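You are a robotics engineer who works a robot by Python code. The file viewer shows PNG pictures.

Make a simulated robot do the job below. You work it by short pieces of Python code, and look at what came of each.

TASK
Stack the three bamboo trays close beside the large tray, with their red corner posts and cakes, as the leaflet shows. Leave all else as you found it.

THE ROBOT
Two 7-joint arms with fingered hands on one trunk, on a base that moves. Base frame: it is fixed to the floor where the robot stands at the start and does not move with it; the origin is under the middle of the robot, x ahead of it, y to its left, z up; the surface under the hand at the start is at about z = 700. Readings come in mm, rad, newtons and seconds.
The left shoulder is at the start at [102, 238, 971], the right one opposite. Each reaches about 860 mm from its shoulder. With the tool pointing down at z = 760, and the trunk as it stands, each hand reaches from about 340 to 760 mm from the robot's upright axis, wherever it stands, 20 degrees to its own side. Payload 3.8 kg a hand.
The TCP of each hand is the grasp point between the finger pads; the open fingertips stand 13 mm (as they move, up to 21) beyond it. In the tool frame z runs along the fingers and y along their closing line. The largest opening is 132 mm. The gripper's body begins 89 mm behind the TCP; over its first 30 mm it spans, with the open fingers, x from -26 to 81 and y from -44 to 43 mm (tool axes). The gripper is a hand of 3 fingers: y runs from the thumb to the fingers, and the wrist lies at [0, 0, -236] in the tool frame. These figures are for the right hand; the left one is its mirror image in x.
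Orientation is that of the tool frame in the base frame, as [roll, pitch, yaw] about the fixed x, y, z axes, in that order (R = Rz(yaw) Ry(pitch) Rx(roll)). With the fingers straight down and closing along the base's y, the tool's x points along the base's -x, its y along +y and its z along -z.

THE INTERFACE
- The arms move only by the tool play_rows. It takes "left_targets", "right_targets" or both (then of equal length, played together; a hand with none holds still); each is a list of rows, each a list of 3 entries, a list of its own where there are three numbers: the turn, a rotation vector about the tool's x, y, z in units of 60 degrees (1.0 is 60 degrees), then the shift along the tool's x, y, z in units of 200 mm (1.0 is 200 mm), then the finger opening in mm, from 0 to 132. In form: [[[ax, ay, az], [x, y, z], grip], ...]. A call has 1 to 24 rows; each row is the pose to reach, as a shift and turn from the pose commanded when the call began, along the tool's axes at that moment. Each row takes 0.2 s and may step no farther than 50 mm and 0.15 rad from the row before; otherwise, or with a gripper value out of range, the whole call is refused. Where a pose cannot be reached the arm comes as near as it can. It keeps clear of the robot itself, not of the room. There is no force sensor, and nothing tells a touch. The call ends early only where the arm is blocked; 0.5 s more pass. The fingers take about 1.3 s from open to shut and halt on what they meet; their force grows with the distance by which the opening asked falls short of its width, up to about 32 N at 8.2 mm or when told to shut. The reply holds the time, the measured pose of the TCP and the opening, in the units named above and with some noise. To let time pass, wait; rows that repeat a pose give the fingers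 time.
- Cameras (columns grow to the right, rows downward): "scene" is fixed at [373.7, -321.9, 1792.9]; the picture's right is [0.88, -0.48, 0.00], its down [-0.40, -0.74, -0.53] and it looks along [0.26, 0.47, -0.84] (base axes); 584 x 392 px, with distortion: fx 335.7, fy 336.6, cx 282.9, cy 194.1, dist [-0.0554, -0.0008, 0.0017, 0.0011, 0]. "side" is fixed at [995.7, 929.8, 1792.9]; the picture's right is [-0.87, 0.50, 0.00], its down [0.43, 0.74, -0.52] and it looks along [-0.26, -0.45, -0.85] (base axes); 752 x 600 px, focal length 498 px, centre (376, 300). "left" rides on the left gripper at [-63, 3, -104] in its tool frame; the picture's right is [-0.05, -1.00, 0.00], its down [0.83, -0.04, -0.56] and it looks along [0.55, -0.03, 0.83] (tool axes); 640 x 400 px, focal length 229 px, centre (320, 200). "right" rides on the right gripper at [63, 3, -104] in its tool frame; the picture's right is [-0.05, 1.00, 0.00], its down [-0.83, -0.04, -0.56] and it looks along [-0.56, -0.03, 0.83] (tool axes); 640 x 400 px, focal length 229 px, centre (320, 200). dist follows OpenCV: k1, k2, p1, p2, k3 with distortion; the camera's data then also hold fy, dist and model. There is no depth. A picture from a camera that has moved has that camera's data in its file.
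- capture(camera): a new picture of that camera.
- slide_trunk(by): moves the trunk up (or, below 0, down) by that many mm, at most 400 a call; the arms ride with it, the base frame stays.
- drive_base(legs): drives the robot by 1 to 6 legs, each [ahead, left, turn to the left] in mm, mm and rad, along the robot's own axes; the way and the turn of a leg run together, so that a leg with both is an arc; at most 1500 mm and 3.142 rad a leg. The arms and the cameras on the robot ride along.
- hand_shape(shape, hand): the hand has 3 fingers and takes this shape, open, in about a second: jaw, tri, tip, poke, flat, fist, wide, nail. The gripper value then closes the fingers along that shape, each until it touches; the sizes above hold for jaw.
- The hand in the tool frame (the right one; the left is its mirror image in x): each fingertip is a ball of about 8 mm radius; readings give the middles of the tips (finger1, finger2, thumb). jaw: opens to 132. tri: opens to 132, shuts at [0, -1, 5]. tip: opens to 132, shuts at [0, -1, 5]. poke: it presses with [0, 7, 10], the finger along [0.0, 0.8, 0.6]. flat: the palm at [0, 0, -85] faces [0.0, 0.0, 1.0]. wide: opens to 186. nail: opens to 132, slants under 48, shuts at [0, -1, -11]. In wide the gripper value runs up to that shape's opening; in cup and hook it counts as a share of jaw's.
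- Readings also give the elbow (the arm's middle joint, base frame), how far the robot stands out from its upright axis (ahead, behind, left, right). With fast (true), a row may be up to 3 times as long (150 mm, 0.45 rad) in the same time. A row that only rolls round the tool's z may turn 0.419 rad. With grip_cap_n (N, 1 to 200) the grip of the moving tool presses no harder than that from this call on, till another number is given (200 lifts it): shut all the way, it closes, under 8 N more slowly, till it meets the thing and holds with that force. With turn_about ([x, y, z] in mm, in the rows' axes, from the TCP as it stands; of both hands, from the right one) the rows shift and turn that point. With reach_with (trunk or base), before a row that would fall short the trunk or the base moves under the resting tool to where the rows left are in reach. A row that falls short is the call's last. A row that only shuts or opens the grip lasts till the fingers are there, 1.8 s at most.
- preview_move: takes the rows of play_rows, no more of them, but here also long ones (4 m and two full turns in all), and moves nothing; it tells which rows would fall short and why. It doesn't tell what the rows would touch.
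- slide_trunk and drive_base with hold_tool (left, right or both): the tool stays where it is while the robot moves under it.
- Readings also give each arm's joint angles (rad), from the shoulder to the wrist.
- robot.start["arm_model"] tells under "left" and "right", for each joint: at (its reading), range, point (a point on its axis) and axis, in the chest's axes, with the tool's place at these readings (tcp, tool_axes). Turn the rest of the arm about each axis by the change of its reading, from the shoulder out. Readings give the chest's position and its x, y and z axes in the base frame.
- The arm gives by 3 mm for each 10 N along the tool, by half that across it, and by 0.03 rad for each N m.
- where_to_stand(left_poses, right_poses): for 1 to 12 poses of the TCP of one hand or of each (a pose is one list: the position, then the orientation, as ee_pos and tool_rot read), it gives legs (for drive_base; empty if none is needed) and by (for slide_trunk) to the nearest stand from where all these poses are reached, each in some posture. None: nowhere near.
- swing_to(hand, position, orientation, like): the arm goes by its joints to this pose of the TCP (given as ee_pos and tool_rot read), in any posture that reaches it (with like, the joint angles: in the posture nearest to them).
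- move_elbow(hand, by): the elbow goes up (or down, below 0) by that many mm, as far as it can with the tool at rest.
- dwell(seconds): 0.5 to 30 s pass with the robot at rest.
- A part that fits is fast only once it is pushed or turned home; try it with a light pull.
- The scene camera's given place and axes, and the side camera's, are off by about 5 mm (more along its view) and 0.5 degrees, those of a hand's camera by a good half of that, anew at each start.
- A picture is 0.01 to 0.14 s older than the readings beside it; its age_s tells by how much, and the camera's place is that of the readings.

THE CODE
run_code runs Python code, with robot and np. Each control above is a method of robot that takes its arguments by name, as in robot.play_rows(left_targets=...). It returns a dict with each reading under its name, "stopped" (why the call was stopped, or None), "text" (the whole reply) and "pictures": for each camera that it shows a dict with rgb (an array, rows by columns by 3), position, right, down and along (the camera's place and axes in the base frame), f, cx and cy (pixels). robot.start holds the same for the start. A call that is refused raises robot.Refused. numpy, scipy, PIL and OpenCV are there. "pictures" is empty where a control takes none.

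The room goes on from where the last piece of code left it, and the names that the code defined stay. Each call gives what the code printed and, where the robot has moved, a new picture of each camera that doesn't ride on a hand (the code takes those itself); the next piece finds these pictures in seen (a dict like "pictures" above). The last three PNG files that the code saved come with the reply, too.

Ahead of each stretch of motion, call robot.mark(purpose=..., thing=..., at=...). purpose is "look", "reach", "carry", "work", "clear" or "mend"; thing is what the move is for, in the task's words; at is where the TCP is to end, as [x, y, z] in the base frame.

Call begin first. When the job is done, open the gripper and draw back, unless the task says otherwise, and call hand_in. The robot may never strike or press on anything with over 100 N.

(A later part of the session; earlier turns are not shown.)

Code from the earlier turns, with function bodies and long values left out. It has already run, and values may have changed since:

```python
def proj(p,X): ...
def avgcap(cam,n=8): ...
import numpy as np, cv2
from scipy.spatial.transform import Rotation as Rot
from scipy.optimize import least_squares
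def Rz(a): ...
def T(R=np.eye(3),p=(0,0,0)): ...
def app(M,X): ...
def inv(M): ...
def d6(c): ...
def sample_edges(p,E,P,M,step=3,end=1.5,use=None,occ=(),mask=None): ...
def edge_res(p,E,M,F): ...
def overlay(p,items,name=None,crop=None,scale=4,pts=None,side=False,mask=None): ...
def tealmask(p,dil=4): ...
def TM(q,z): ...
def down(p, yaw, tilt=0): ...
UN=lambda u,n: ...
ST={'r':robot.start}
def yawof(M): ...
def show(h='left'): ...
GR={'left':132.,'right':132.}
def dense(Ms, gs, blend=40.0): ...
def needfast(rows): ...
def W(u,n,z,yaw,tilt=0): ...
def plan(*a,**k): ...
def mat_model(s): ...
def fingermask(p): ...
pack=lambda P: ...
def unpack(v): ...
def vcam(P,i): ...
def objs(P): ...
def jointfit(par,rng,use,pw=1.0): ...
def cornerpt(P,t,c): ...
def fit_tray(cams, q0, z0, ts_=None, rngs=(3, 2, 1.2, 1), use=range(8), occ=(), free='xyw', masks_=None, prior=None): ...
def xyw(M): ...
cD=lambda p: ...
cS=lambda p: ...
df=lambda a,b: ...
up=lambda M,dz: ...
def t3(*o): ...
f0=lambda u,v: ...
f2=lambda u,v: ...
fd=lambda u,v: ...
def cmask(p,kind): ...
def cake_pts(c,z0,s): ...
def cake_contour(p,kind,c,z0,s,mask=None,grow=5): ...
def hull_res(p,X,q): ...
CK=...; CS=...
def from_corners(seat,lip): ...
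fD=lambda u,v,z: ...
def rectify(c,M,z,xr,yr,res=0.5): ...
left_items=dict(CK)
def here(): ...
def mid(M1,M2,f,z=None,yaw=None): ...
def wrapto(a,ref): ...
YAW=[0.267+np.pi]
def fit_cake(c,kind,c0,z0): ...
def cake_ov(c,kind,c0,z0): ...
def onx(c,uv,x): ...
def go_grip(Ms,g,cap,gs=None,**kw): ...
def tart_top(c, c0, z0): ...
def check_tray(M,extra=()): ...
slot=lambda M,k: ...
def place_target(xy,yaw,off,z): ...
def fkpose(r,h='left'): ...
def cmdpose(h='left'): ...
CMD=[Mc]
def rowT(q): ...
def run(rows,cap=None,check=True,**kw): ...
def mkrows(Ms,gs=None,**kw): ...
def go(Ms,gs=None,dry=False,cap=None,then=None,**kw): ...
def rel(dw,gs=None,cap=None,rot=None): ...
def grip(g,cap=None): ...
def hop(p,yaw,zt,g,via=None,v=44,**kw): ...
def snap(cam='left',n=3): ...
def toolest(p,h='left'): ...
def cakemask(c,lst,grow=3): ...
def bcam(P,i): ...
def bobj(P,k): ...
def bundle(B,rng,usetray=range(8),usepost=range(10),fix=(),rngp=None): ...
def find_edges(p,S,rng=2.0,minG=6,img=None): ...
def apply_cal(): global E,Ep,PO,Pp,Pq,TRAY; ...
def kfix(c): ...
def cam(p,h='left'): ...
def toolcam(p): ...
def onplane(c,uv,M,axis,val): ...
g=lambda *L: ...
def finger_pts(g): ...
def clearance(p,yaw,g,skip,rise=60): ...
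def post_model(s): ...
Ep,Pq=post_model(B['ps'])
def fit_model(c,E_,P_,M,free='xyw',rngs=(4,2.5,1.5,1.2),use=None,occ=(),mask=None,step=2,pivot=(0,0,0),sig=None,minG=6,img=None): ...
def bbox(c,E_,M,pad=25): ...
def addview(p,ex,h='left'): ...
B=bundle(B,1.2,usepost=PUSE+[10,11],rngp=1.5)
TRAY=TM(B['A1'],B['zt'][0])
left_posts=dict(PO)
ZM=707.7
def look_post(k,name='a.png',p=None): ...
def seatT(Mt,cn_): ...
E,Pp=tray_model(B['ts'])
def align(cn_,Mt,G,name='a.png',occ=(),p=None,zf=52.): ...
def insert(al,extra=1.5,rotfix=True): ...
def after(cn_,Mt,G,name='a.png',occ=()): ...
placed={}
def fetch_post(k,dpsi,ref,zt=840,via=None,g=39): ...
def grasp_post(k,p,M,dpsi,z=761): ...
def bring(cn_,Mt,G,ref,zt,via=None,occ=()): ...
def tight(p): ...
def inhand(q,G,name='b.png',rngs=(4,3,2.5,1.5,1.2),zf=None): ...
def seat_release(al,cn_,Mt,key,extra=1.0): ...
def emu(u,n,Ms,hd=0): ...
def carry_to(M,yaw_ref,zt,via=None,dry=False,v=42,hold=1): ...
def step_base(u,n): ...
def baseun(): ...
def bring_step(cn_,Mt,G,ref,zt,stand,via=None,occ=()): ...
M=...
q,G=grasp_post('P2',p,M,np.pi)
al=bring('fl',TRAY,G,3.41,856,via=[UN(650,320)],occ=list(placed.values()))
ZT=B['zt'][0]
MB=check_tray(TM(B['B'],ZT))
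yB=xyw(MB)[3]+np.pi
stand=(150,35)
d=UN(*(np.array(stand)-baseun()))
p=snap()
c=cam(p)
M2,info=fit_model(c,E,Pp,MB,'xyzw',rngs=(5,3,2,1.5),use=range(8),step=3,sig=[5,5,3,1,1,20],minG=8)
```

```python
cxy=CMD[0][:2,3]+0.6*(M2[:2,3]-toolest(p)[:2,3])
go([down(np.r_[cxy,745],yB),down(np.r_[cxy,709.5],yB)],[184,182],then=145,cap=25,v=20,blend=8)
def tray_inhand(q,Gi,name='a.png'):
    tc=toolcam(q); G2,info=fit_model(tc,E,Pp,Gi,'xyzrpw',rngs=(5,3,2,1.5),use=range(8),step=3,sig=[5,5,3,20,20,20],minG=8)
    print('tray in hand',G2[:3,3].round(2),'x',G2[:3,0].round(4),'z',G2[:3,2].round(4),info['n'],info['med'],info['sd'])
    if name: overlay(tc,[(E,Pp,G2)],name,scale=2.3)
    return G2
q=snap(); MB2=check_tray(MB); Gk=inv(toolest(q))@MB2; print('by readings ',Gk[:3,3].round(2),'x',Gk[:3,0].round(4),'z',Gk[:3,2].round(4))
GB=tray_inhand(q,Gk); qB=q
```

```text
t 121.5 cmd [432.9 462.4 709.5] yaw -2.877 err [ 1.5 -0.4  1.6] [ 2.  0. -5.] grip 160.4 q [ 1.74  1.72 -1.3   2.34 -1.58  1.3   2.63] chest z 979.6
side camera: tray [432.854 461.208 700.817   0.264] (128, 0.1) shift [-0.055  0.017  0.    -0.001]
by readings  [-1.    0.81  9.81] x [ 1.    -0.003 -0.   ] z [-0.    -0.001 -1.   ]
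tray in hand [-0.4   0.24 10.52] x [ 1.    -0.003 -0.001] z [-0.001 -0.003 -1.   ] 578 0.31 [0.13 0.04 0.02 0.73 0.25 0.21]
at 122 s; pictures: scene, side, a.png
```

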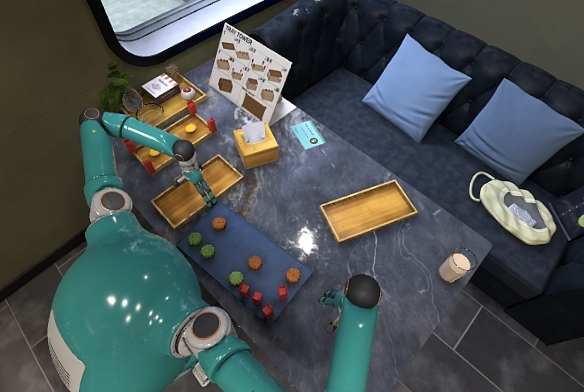

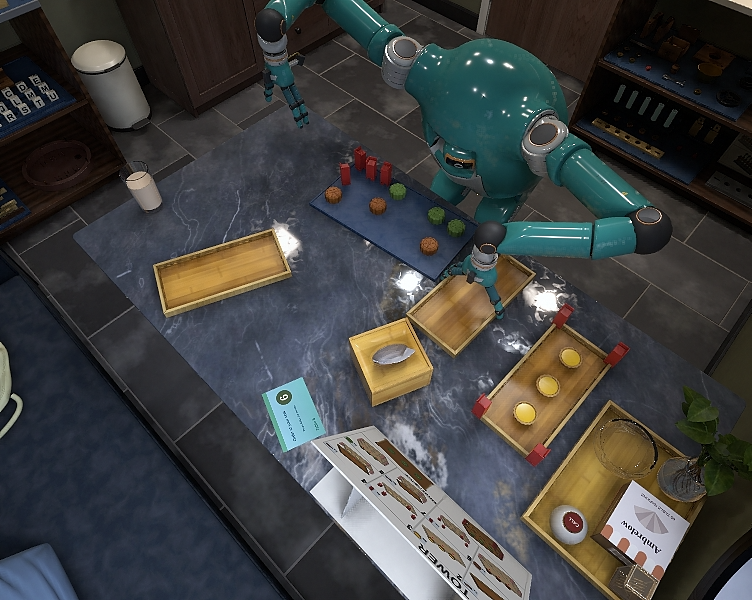

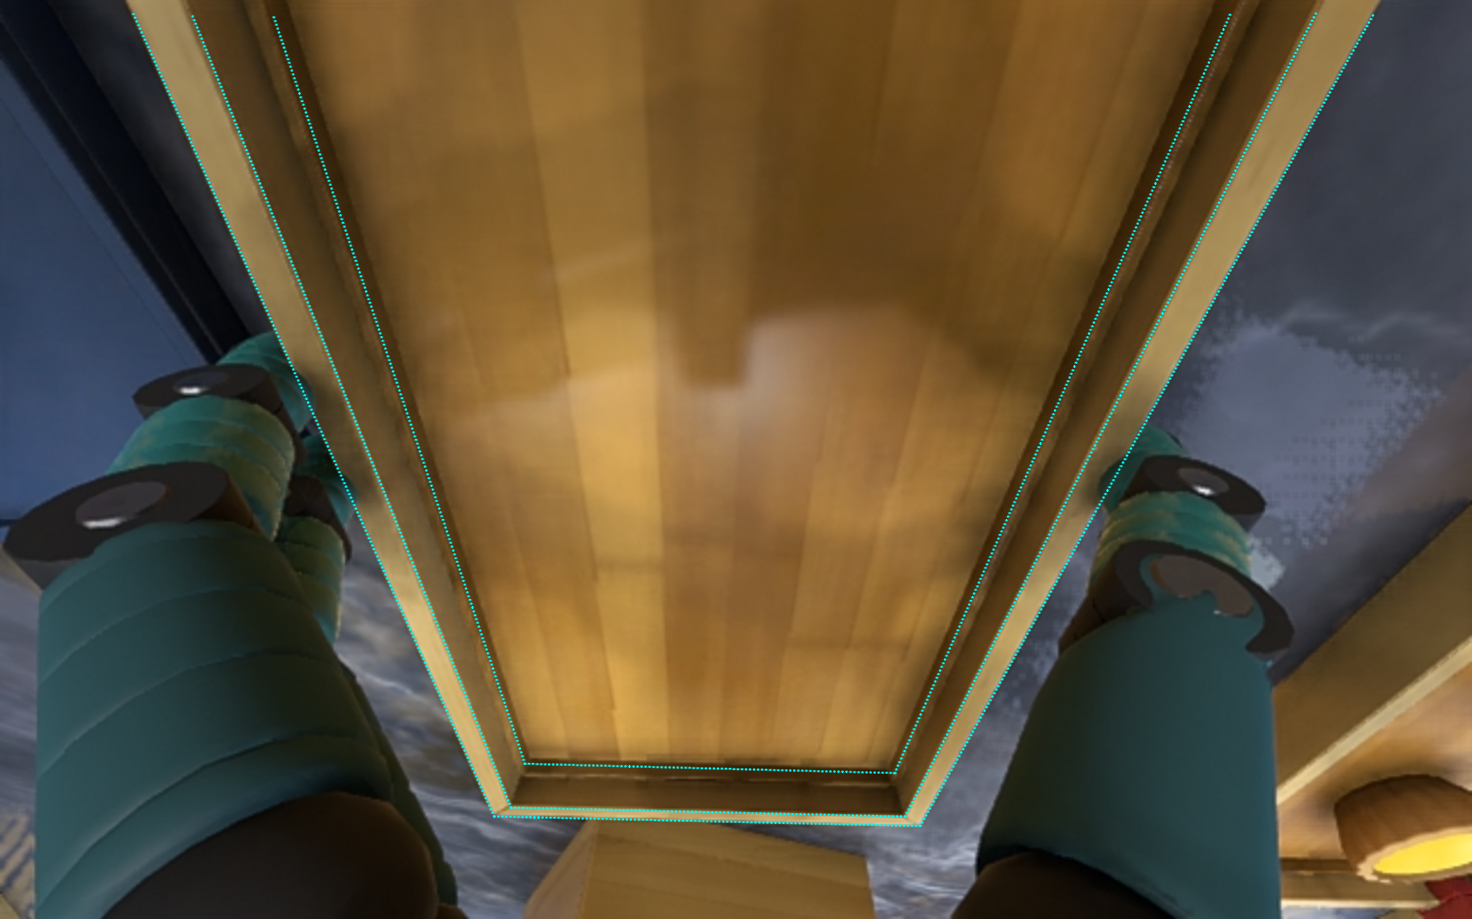

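```python
Dpre=avgcap('side',6); Spre=avgcap('scene',6)
DH=B['ts'][2]-B['ps'][5]+B['ps'][1]; print(DH)
GBm=GB.copy(); GBm[:3,3]=0.6*GB[:3,3]+0.4*Gk[:3,3]
TRAY[:2,3]+=[0.2,-0.05]
T2=up(TRAY,DH); tgt=T2@inv(GBm)
robot.mark(purpose='carry',thing='second bamboo tray',at=[float(x) for x in tgt[:3,3]])
c0=CMD[0].copy(); m1=c0.copy(); m1[2,3]=822; m2=tgt.copy(); m2[2,3]=822; m3=m2.copy(); m3[:2,3]=UN(560,450)
rows=mkrows([m1,m3,m2,up(tgt,19)],v=32,blend=28); run(rows+[rows[-1]]); YAW[0]=wrapto(yawof(CMD[0]),YAW[0])
q=snap(); GB2=tray_inhand(q,GB,None); Dh=avgcap('side',6); Sh=avgcap('scene',6)
Mh=toolest(q)@GB2; print('held tray by readings, in target axes',(inv(T2)@Mh)[:3,3].round(2),Rot.from_matrix((inv(T2)@Mh)[:3,:3]).as_rotvec()*1000)
low=[(E,Pp,TRAY)]+[(Ep,Pq,Mx) for Mx in placed.values()]
overlay(cD(Dh),[(E,Pp,Mh)]+low,'a.png',crop=(460,290,650,480),scale=4,side=True)
overlay(cS(Sh),[(E,Pp,Mh)]+low,'b.png',crop=(110,85,225,185),scale=6.5,side=True)
```

```text
71.59439691643092
t 125.0 cmd [431.4 749.1 801.6] yaw -2.875 err [-0.3 -3.2  0.5] [-1.  1. -6.] grip 159.3 q [ 1.79  1.93 -1.31  1.49 -1.3   1.48  1.57] chest z 979.9
tray in hand [-0.03  0.52 11.66] x [ 1.    -0.004 -0.004] z [-0.004 -0.006 -1.   ] 581 0.34 [0.15 0.04 0.02 0.8  0.28 0.23]
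held tray by readings, in target axes [-0.67 -3.06 18.  ] [-3.54  -1.746 -6.242]
at 125 s; pictures: scene, side, a.png, b.png
```

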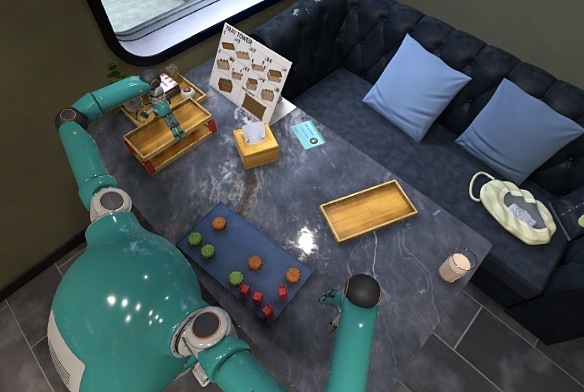

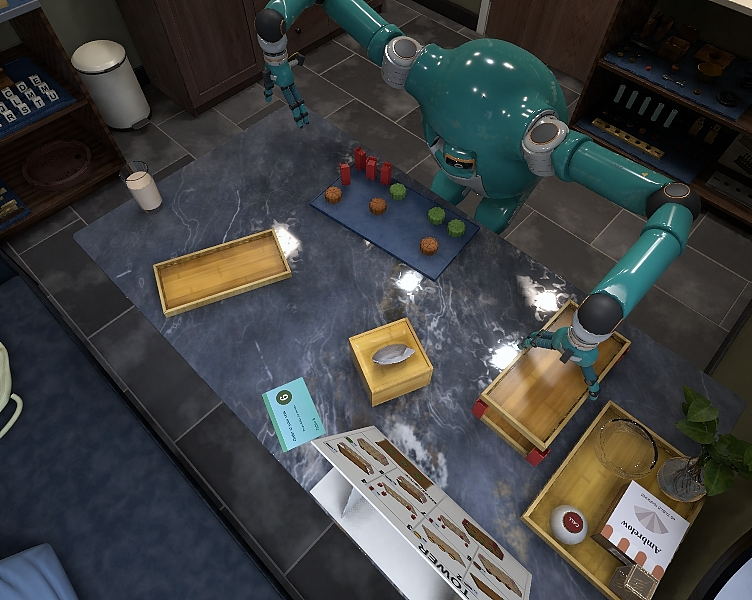

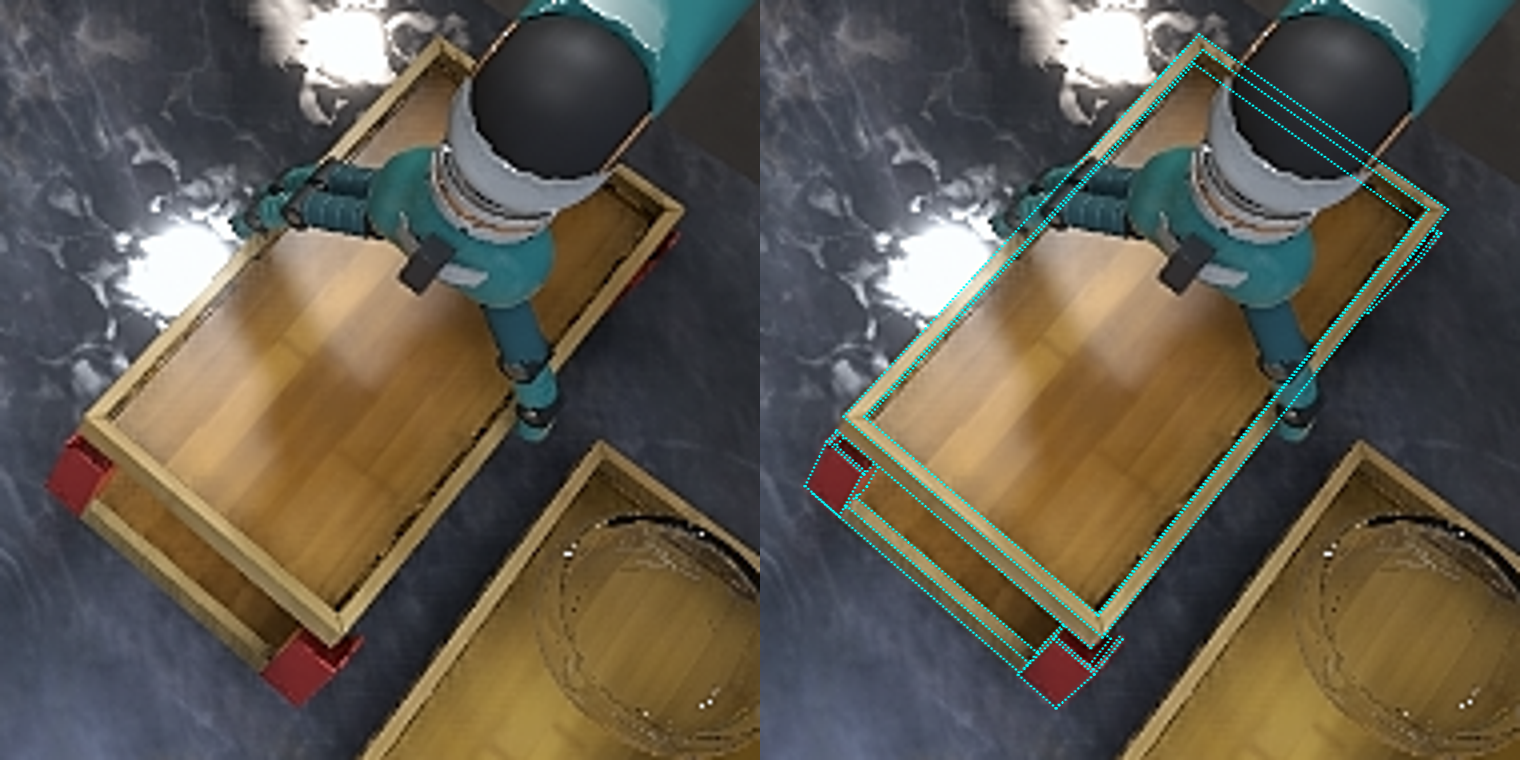

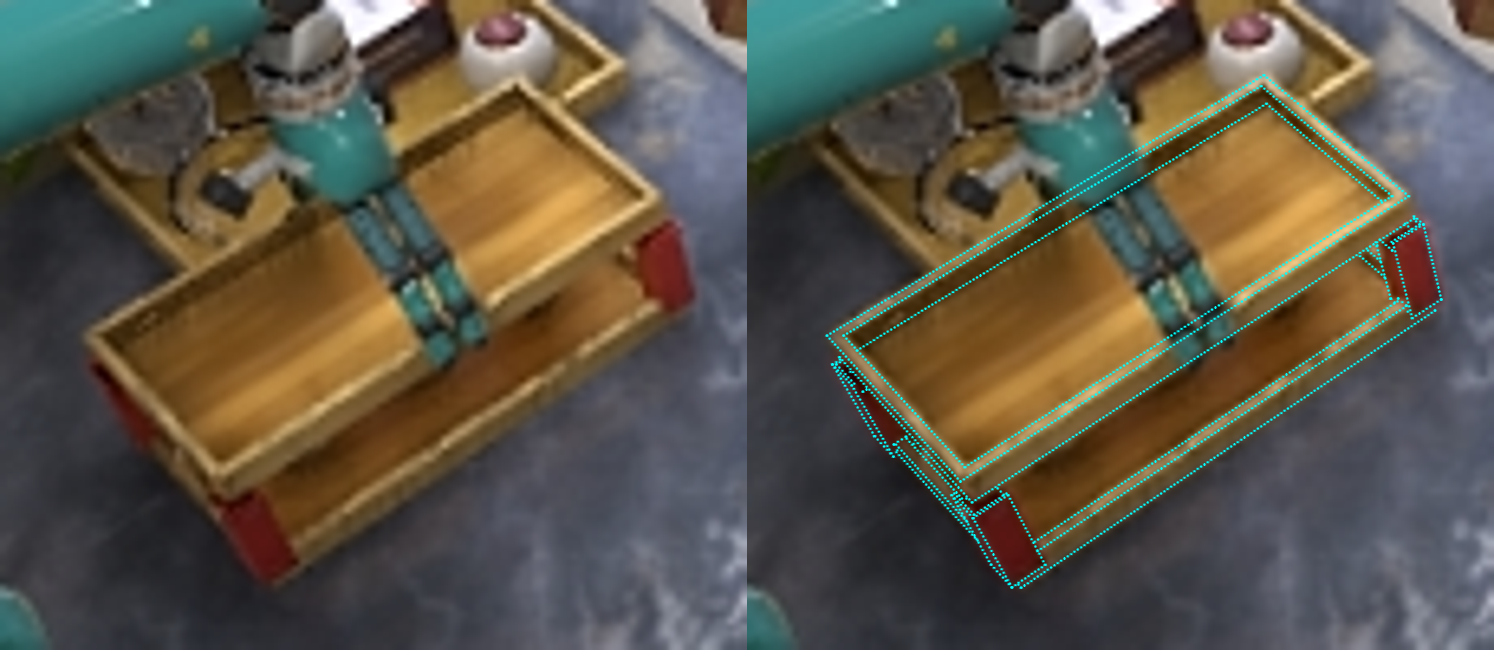

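```python
def armmask(c,Mtool):
    m=np.zeros(c['rgb'].shape[:2],np.uint8)
    for X,r in [((0,0,-236),62),((0,0,-190),52),((0,0,-140),50),((0,0,-105),48),((-63,0,-104),24),((-35,0,-125),20),((45,0,-110),25)]:
        P=app(Mtool,X); uv=proj(c,P)[0]; cv2.circle(m,(int(uv[0]),int(uv[1])),int(r*c['f']/((P-c['position'])@c['along']))+1,1,-1)
    return (m>0)|tealmask(c,2)
def fixed_fit(cams,M,free,Mtool=None,occ=(),use=range(8),rngs=(1.5,1.0,0.8)):
    idx=[{'x':0,'y':1,'z':2,'r':3,'p':4,'w':5}[a] for a in free]; v=np.zeros(len(idx))
    ms=[armmask(c,Mtool) if Mtool is not None else tealmask(c,2) for c in cams]
    ms=[m|(cv2.dilate((c['rgb'].min(2)>215).astype(np.uint8),np.ones((5,5),np.uint8))>0) for m,c in zip(ms,cams)]
    def mk(v):
        d=np.zeros(6); d[idx]=v; return M@d6(d)
    for rng in rngs:
        Fs=[find_edges(c,sample_edges(c,E,Pp,mk(v),step=1.5,use=use,mask=m,occ=occ),rng,8) for c,m in zip(cams,ms)]
        s=least_squares(lambda v:np.concatenate([edge_res(c,E,mk(v),F)/0.25 for c,F in zip(cams,Fs)]),v,loss='soft_l1'); v=s.x
    return mk(v),v.round(2),[len(F) for F in Fs]
def rel_to(Tt,M): 
    D=inv(Tt)@M; return D[:3,3].round(2),(Rot.from_matrix(D[:3,:3]).as_rotvec()*1000).round(1)
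occp=[(Pq,Mx) for Mx in placed.values()]
for nm,cs in [('side',[cD(Dpre)]),('scene',[cS(Spre)])]: print('lower tray',nm,fixed_fit(cs,TRAY,'xyw',toolest(qB),occp)[1:])
print('lower tray both',fixed_fit([cD(Dpre),cS(Spre)],TRAY,'xyzw',toolest(qB),occp)[1:])
for nm,cs in [('side',[cD(Dh)]),('scene',[cS(Sh)])]:
    Mx,v,n=fixed_fit(cs,Mh,'xyw',toolest(q)); print('held',nm,rel_to(T2,Mx),n)
Mx,v,n=fixed_fit([cD(Dh),cS(Sh)],Mh,'xyzw',toolest(q)); print('held both',rel_to(T2,Mx),n)
Mx,v,n=fixed_fit([cD(Dh),cS(Sh)],Mh,'xyzrpw',toolest(q)); print('held both 6',rel_to(T2,Mx),n)
```

```text
lower tray side (array([0.23, 0.03, 0.02]), [426])
lower tray scene (array([ 0.72,  0.03, -1.65]), [120])
lower tray both (array([ 0.23,  0.03, -0.08, -0.1 ]), [426, 120])
held side (array([-0.84, -3.33, 18.  ]), array([-3.5, -1.7, -4.4])) [356]
held scene (array([ 0.64, -3.61, 18.01]), array([-3.5, -1.7, -5.5])) [219]
held both (array([-0.53, -3.37, 18.31]), array([-3.5, -1.7, -4.3])) [355, 220]
held both 6 (array([-0.07, -3.21, 18.43]), array([ 5.9, -6.8, -4.8])) [356, 220]
at 125 s; pictures: none, as the robot has not moved
```

```python
def tray_state(Tt,Gi):
    q=snap(); G2=tray_inhand(q,Gi,None); D_=avgcap('side',5); S_=avgcap('scene',5); Mh=toolest(q)@G2; print('readings',rel_to(Tt,Mh))
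    Ms_,v,n=fixed_fit([cD(D_)],Mh,'xyw',toolest(q)); print('side    ',rel_to(Tt,Ms_),n)
    Mb,v,n=fixed_fit([cD(D_),cS(S_)],Mh,'xyzw',toolest(q)); print('both    ',rel_to(Tt,Mb),n)
    return dict(q=q,G=G2,D=D_,S=S_,Mh=Mh,Mb=Mb)
Rw=TRAY[:3,:3]
d=Rw@np.array([0.6,2.8,-5.5]); w=Rw@np.array([0.002,0.002,0.006])
rel([d*0.6,d,d],rot=[w*0.6,w,w])
s1=tray_state(T2,GB2)
```

```text
t 125.8 cmd [431.3 752.  796.1] yaw -2.869 err [-0.9 -2.2 -1.3] [-2. -1. -1.] grip 159.3 q [ 1.78  1.92 -1.32  1.48 -1.29  1.46  1.57] chest z 979.9
tray in hand [-0.   0.9 11.9] x [ 1.    -0.005 -0.005] z [-0.005 -0.001 -1.   ] 582 0.34 [0.14 0.03 0.02 0.64 0.28 0.23]
readings (array([ 0.39,  1.22, 11.21]), array([-0. , -2.6,  4.7]))
side     (array([-0.39,  0.37, 11.2 ]), array([-0. , -2.6,  4.1])) [361]
both     (array([ 0.2 ,  0.33, 12.24]), array([-0. , -2.6,  4.1])) [360, 218]
at 126 s; pictures: scene, side
```

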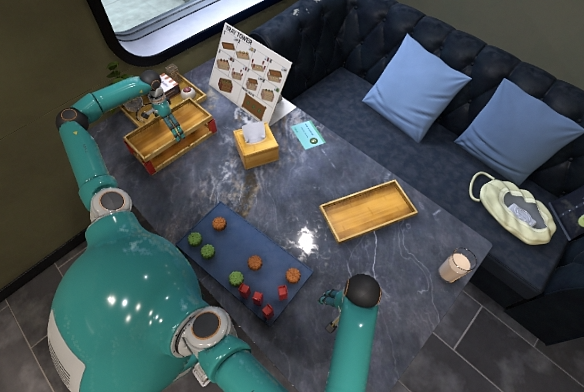

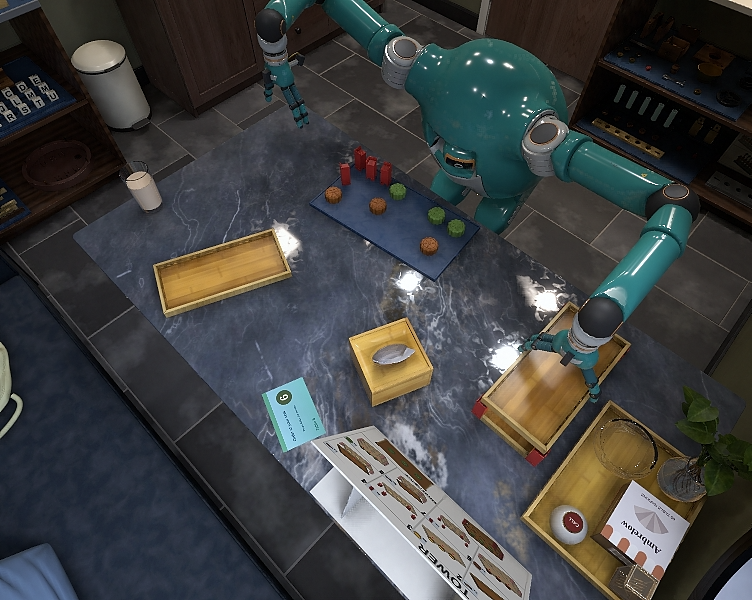

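```python
w=Rw@np.array([0,0.002,-0.002]); l=Rw@np.array([0,-0.8,0])
rel([l+[0,0,-3],l+[0,0,-7],l+[0,0,-10.5],l+[0,0,-13],l+[0,0,-13]],rot=[w]*5)
s2=tray_state(T2,s1['G'])
overlay(cD(s2['D']),[(E,Pp,s2['Mb'])]+low,'a.png',crop=(460,290,650,480),scale=4,side=True)
overlay(cS(s2['S']),[(E,Pp,s2['Mb'])]+low,'b.png',crop=(110,85,225,185),scale=6.5,side=True)
```

```text
t 126.9 cmd [431.5 751.2 783.1] yaw -2.871 err [-0.1 -2.   3.3] [-1. -4.  1.] grip 159.4 q [ 1.76  1.92 -1.33  1.48 -1.29  1.43  1.57] chest z 980.0
tray in hand [-0.14  1.   11.53] x [ 1.    -0.006 -0.001] z [-0.001  0.    -1.   ] 585 0.34 [0.14 0.03 0.02 0.68 0.26 0.22]
readings (array([ 0.6 , -0.15,  2.43]), array([ 3.5, -0.7,  5.2]))
side     (array([0.63, 0.5 , 2.43]), array([ 3.5, -0.7,  3. ])) [365]
both     (array([0.83, 0.47, 2.65]), array([ 3.5, -0.7,  3.1])) [366, 209]
at 127 s; pictures: scene, side, a.png, b.png
```

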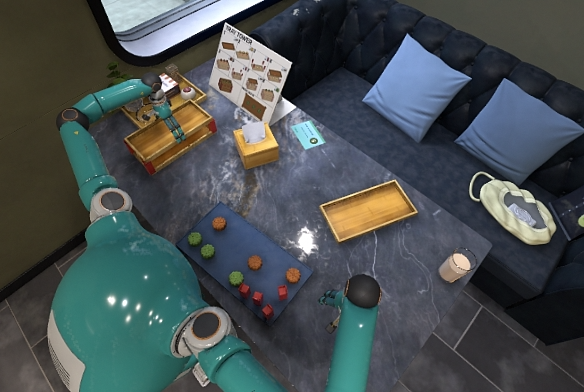

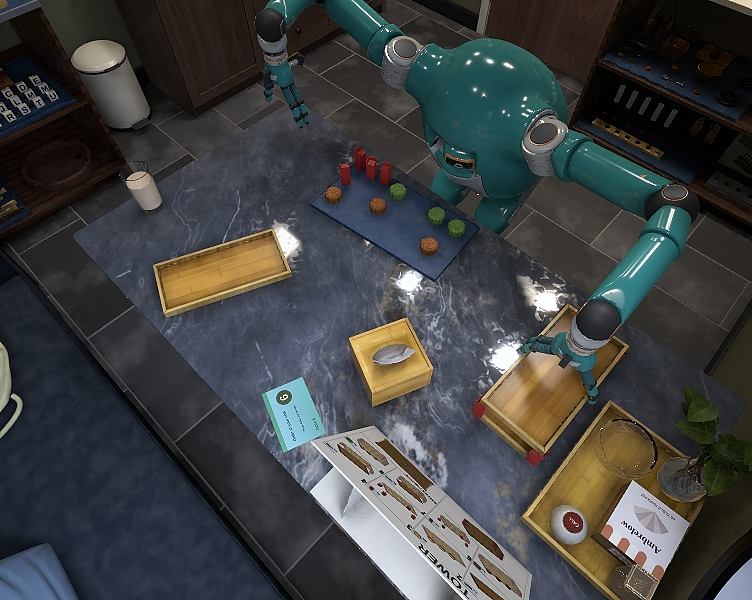

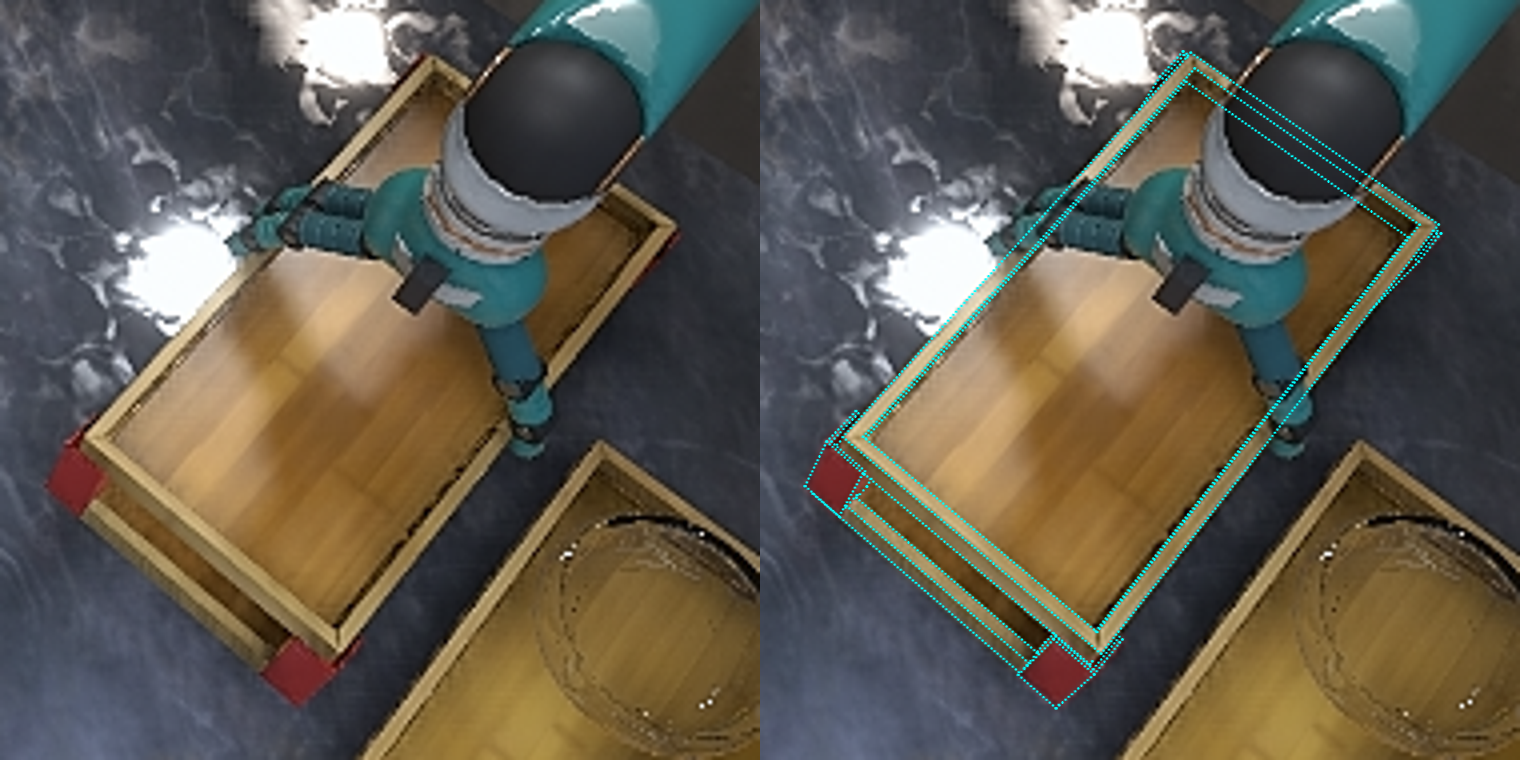

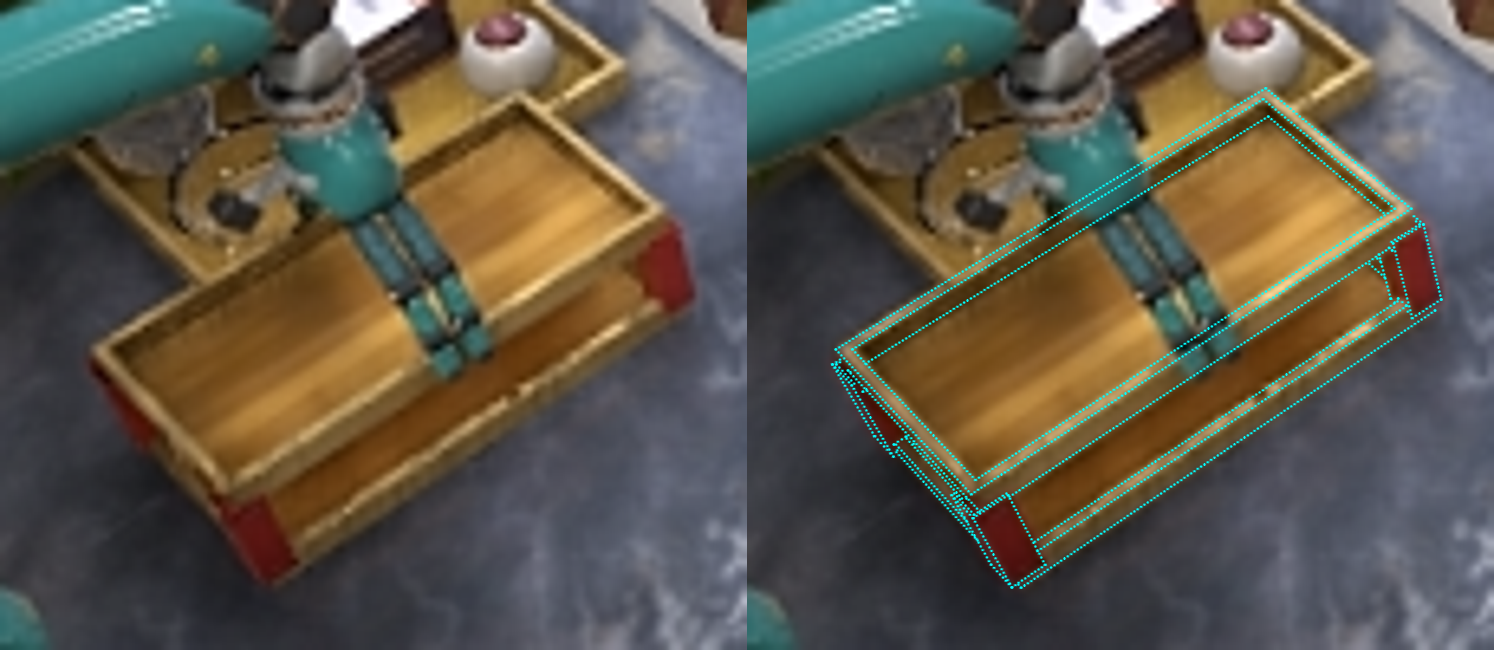

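```python
robot.mark(purpose='clear',thing='second bamboo tray',at=[431,751,786])
rel([[0,0.7,2],[0,0.7,2]],[GR['left'],180])
s3=tray_state(T2,s2['G'])
overlay(cD(s3['D']),[(E,Pp,s3['Mb'])]+low,'a.png',crop=(460,380,570,480),scale=7,side=True)
```

```text
t 128.4 cmd [431.5 751.9 785.1] yaw -2.871 err [-0.6  0.1  0.7] [-2. -3.  1.] grip 180.4 q [ 1.76  1.92 -1.33  1.48 -1.29  1.43  1.56] chest z 979.9
tray in hand [-0.08  1.88 11.25] x [ 1.    -0.004 -0.004] z [-0.004 -0.002 -1.   ] 629 0.33 [0.14 0.03 0.01 0.66 0.26 0.22]
readings (array([0.95, 1.32, 1.95]), array([ 0.2, -1.6,  4.1]))
side     (array([0.45, 0.9 , 1.95]), array([ 0.2, -1.6,  2.7])) [371]
both     (array([0.84, 0.87, 2.61]), array([ 0.2, -1.6,  2.6])) [371, 214]
at 128 s; pictures: scene, side, a.png
```

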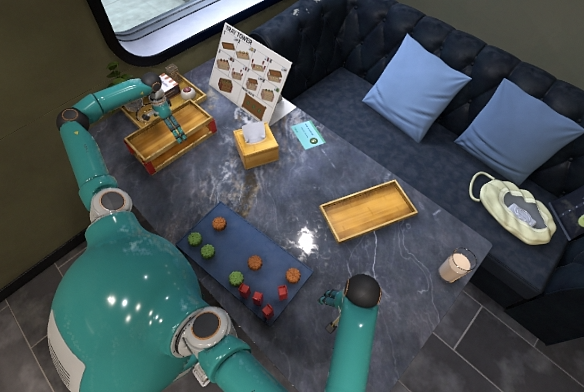

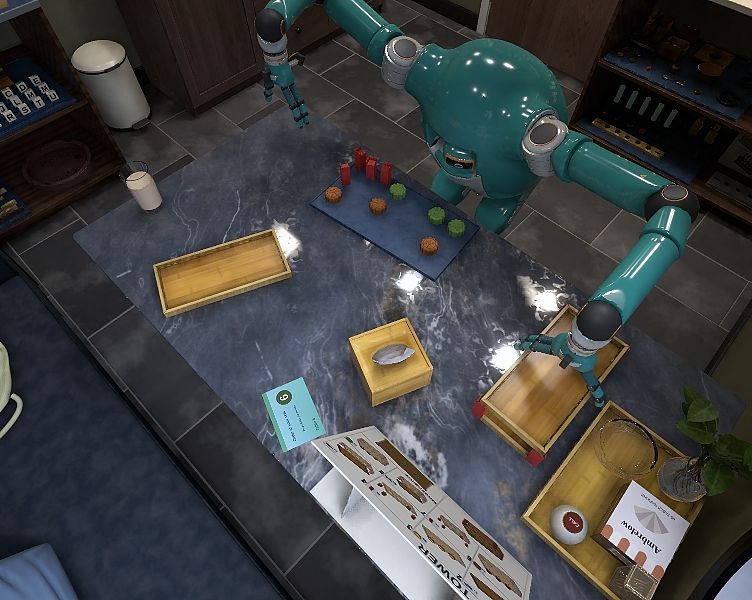

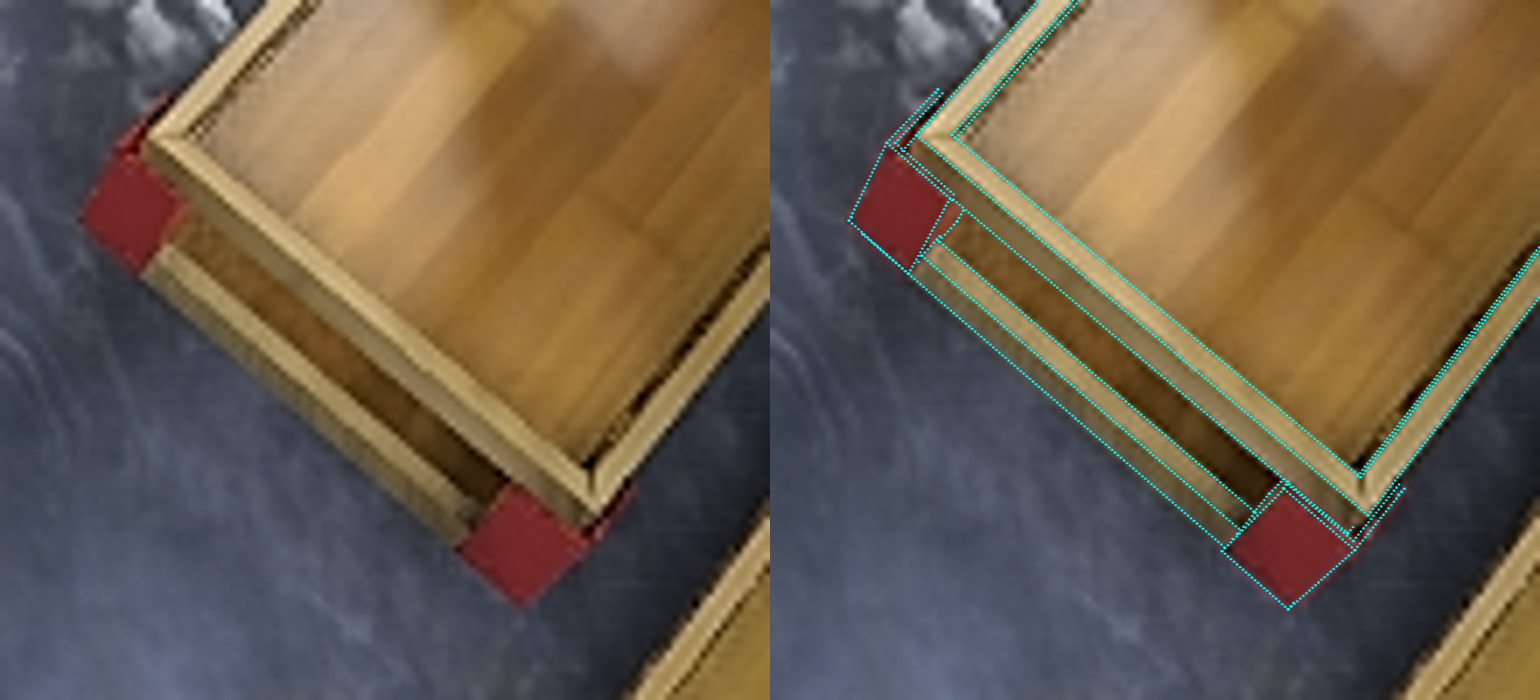

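```python
T2=T2@T(Rz(0.0027),[0.7,0.9,2.3]); print(xyw(T2))
for k in ['b1','b2','b3']: print(k,[(round(float(a),1),clearance(np.r_[CK[k],723],a,60,k)[0]) for a in np.arange(0.2,3.3,0.3)])
CS['b']=np.array([23.5,23.5,20.5]); CS['g']=np.array([23.5,23.5,21.5])
def fetch_cake(k,yaw,zt,via=None,g=60):
    robot.mark(purpose='reach',thing={'b':'brown cake','g':'green cake'}[k[0]],at=[float(CK[k][0]),float(CK[k][1]),723.5])
    hop(np.r_[CK[k],785],yaw,zt,g,via=via,blend=38)
    p=snap(); c=cam(p); f=fit_cake(c,k[0],CK[k],708.5); print(k,f,CK[k])
    overlay(c,[(Ep,Pq,TM(v,ZM)) for v in left_posts.values()],'a.png',scale=2,pts=cake_ov(c,k[0],f[0],708.5)); return p,f
p,f=fetch_cake('b1',2.0,860)
```

```text
[431.346 749.582 774.711   0.273]
b1 [(0.2, 59.8), (0.5, 49.1), (0.8, 36.3), (1.1, 25.9), (1.4, 21.0), (1.7, 23.2), (2.0, 20.9), (2.3, 25.2), (2.6, 30.7), (2.9, 33.6), (3.2, 42.4)]
b2 [(0.2, 49.0), (0.5, 36.9), (0.8, 23.8), (1.1, 12.2), (1.4, 4.9), (1.7, 5.1), (2.0, 4.2), (2.3, 6.3), (2.6, 15.2), (2.9, 27.5), (3.2, 40.5)]
b3 [(0.2, 45.3), (0.5, 50.0), (0.8, 38.2), (1.1, 24.5), (1.4, 10.2), (1.7, -3.3), (2.0, -6.5), (2.3, -8.0), (2.6, -1.4), (2.9, 12.7), (3.2, 26.9)]
t 131.9 cmd [445.9 277.8 785. ] yaw 2.000 err [ 0.7 -0.3 -0.6] [-1.  3.  2.] grip 57.8 q [ 2.08  1.15 -1.22  2.4  -1.41  1.55  1.89] chest z 977.4
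b1 (array([445.177, 279.47 ]), 197, 0.74) [445.928 277.786]
at 132 s; pictures: scene, side, a.png
```

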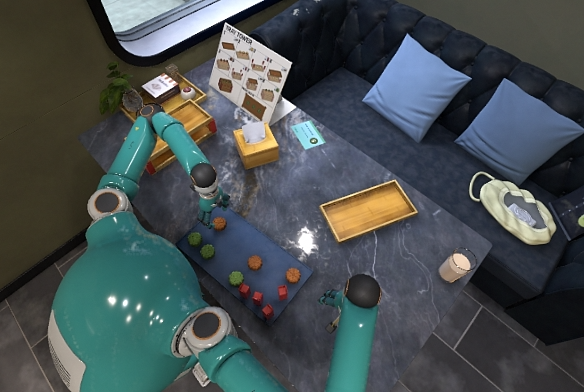

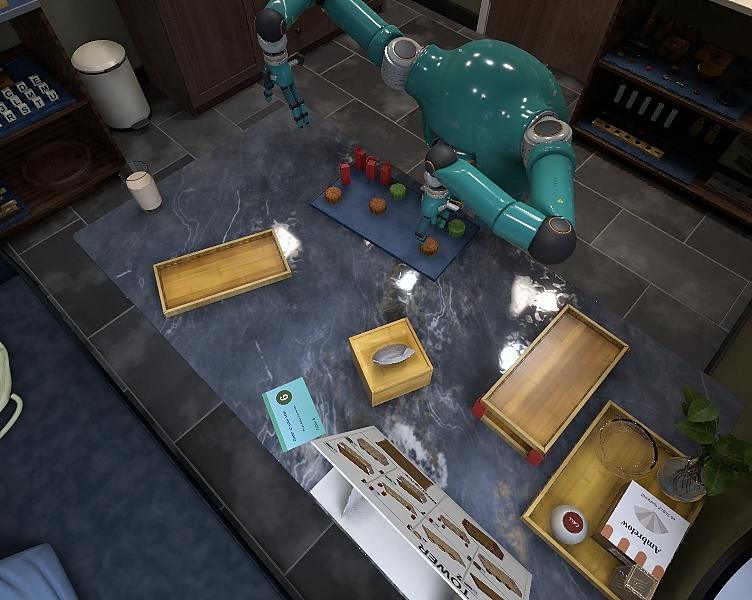

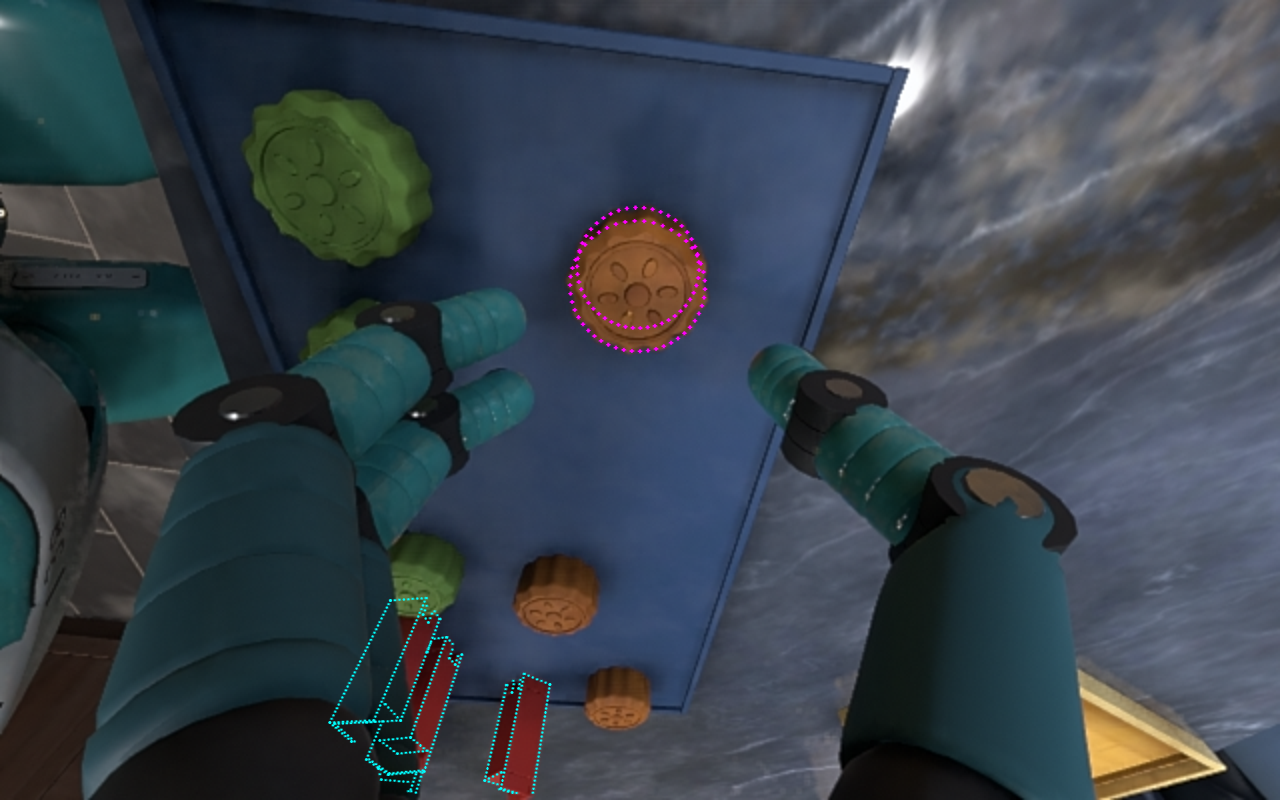

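```python
def hop2(p,yaw,z0,z1,g,via=None,v=42,blend=38,dry=False):
    y0=YAW[0]; p0=CMD[0][:3,3]; p=np.array(p,float)
    pts=[np.r_[p0[:2],z0]]+[np.array(w,float) for w in (via or [])]+[np.r_[p[:2],z1]]
    sl=np.r_[0,np.cumsum([np.linalg.norm(pts[i+1]-pts[i])+1e-6 for i in range(len(pts)-1)])]; Ms=[];gs=[]; g0=GR['left']
    for i in range(len(pts)-1):
        nsub=int(abs(yaw-y0)*(sl[i+1]-sl[i])/sl[-1]/2.5)+1
        for j in range(nsub):
            f=(sl[i]+(sl[i+1]-sl[i])*j/nsub)/sl[-1]; Ms.append(down(pts[i]+(pts[i+1]-pts[i])*j/nsub,y0+(yaw-y0)*f)); gs.append(g0+(g-g0)*f)
    Ms.append(down(pts[-1],yaw)); gs.append(g)
    if z0-p0[2]<2: Ms=Ms[1:]; gs=gs[1:]
    if z1-p[2]>2: Ms.append(down(p,yaw)); gs.append(g)
    r=go(Ms,gs,v=v,blend=blend,dry=dry)
    if not dry: YAW[0]=yaw
    return r
def grasp_cake(k,p,f):
    c=CMD[0][:2,3]+f[0]-toolest(p)[:2,3]
    go([down(np.r_[c,765],YAW[0]),down(np.r_[c,723.5],YAW[0])],then=30,cap=6,v=26,blend=10)
    q=snap(); cq=cam(q); f2=fit_cake(cq,k[0],f[0],708.5); off=app(inv(toolest(q)),np.r_[f2[0],708]); print('cake in tool',off.round(1),f2[1:])
    overlay(cq,[],'b.png',scale=1.6,pts=cake_ov(cq,k[0],f2[0],708.5))
    assert 38<ST['r']['left_grip_width']<50 and np.abs(off[:2]).max()<5
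    del left_items[k]; return off
def bring_cake(k,off,Mt,s,yaw,z0,via=None):
    zf=Mt[2,3]+B['ts'][2]-16.2; tg=place_target(slot(Mt,s),yaw,off,zf+off[2]+0.2)
    robot.mark(purpose='carry',thing={'b':'brown cake','g':'green cake'}[k[0]],at=[float(x) for x in tg])
    hop2(tg,yaw,z0,zf+75,GR['left'],via=via,blend=35)
    q=snap(); overlay(cam(q),[(E,Pp,Mt)],'c.png',scale=1.6,pts=cake_ov(cam(q),k[0],slot(Mt,s),zf+0.8)); return q
off=grasp_cake('b1',p,f)
check_tray(T2)
q=bring_cake('b1',off,T2,1,2.3,790,via=[np.r_[UN(600,420),850]])
```

```text
t 134.1 cmd [444.8 279.8 723.5] yaw 2.000 err [-1.1 -2.2 -0.5] [-2.  4.  3.] grip 43.8 q [ 1.96  1.12 -1.33  2.41 -1.62  1.48  1.9 ] chest z 977.7
cake in tool [ 0.3  1.3 15.4] (123, 0.88)
side camera: tray [431.2   749.514 774.711   0.273] (275, 0.09) shift [-0.146 -0.068  0.    -0.   ]
t 137.6 cmd [520.7 775.5 793.8] yaw 2.300 err [-1.2 -1.   1.2] [-0.  0. -1.] grip 43.6 q [ 1.81  1.58 -1.21  1.02 -1.42  1.59  0.35] chest z 982.1
at 138 s; pictures: scene, side, b.png, c.png
```

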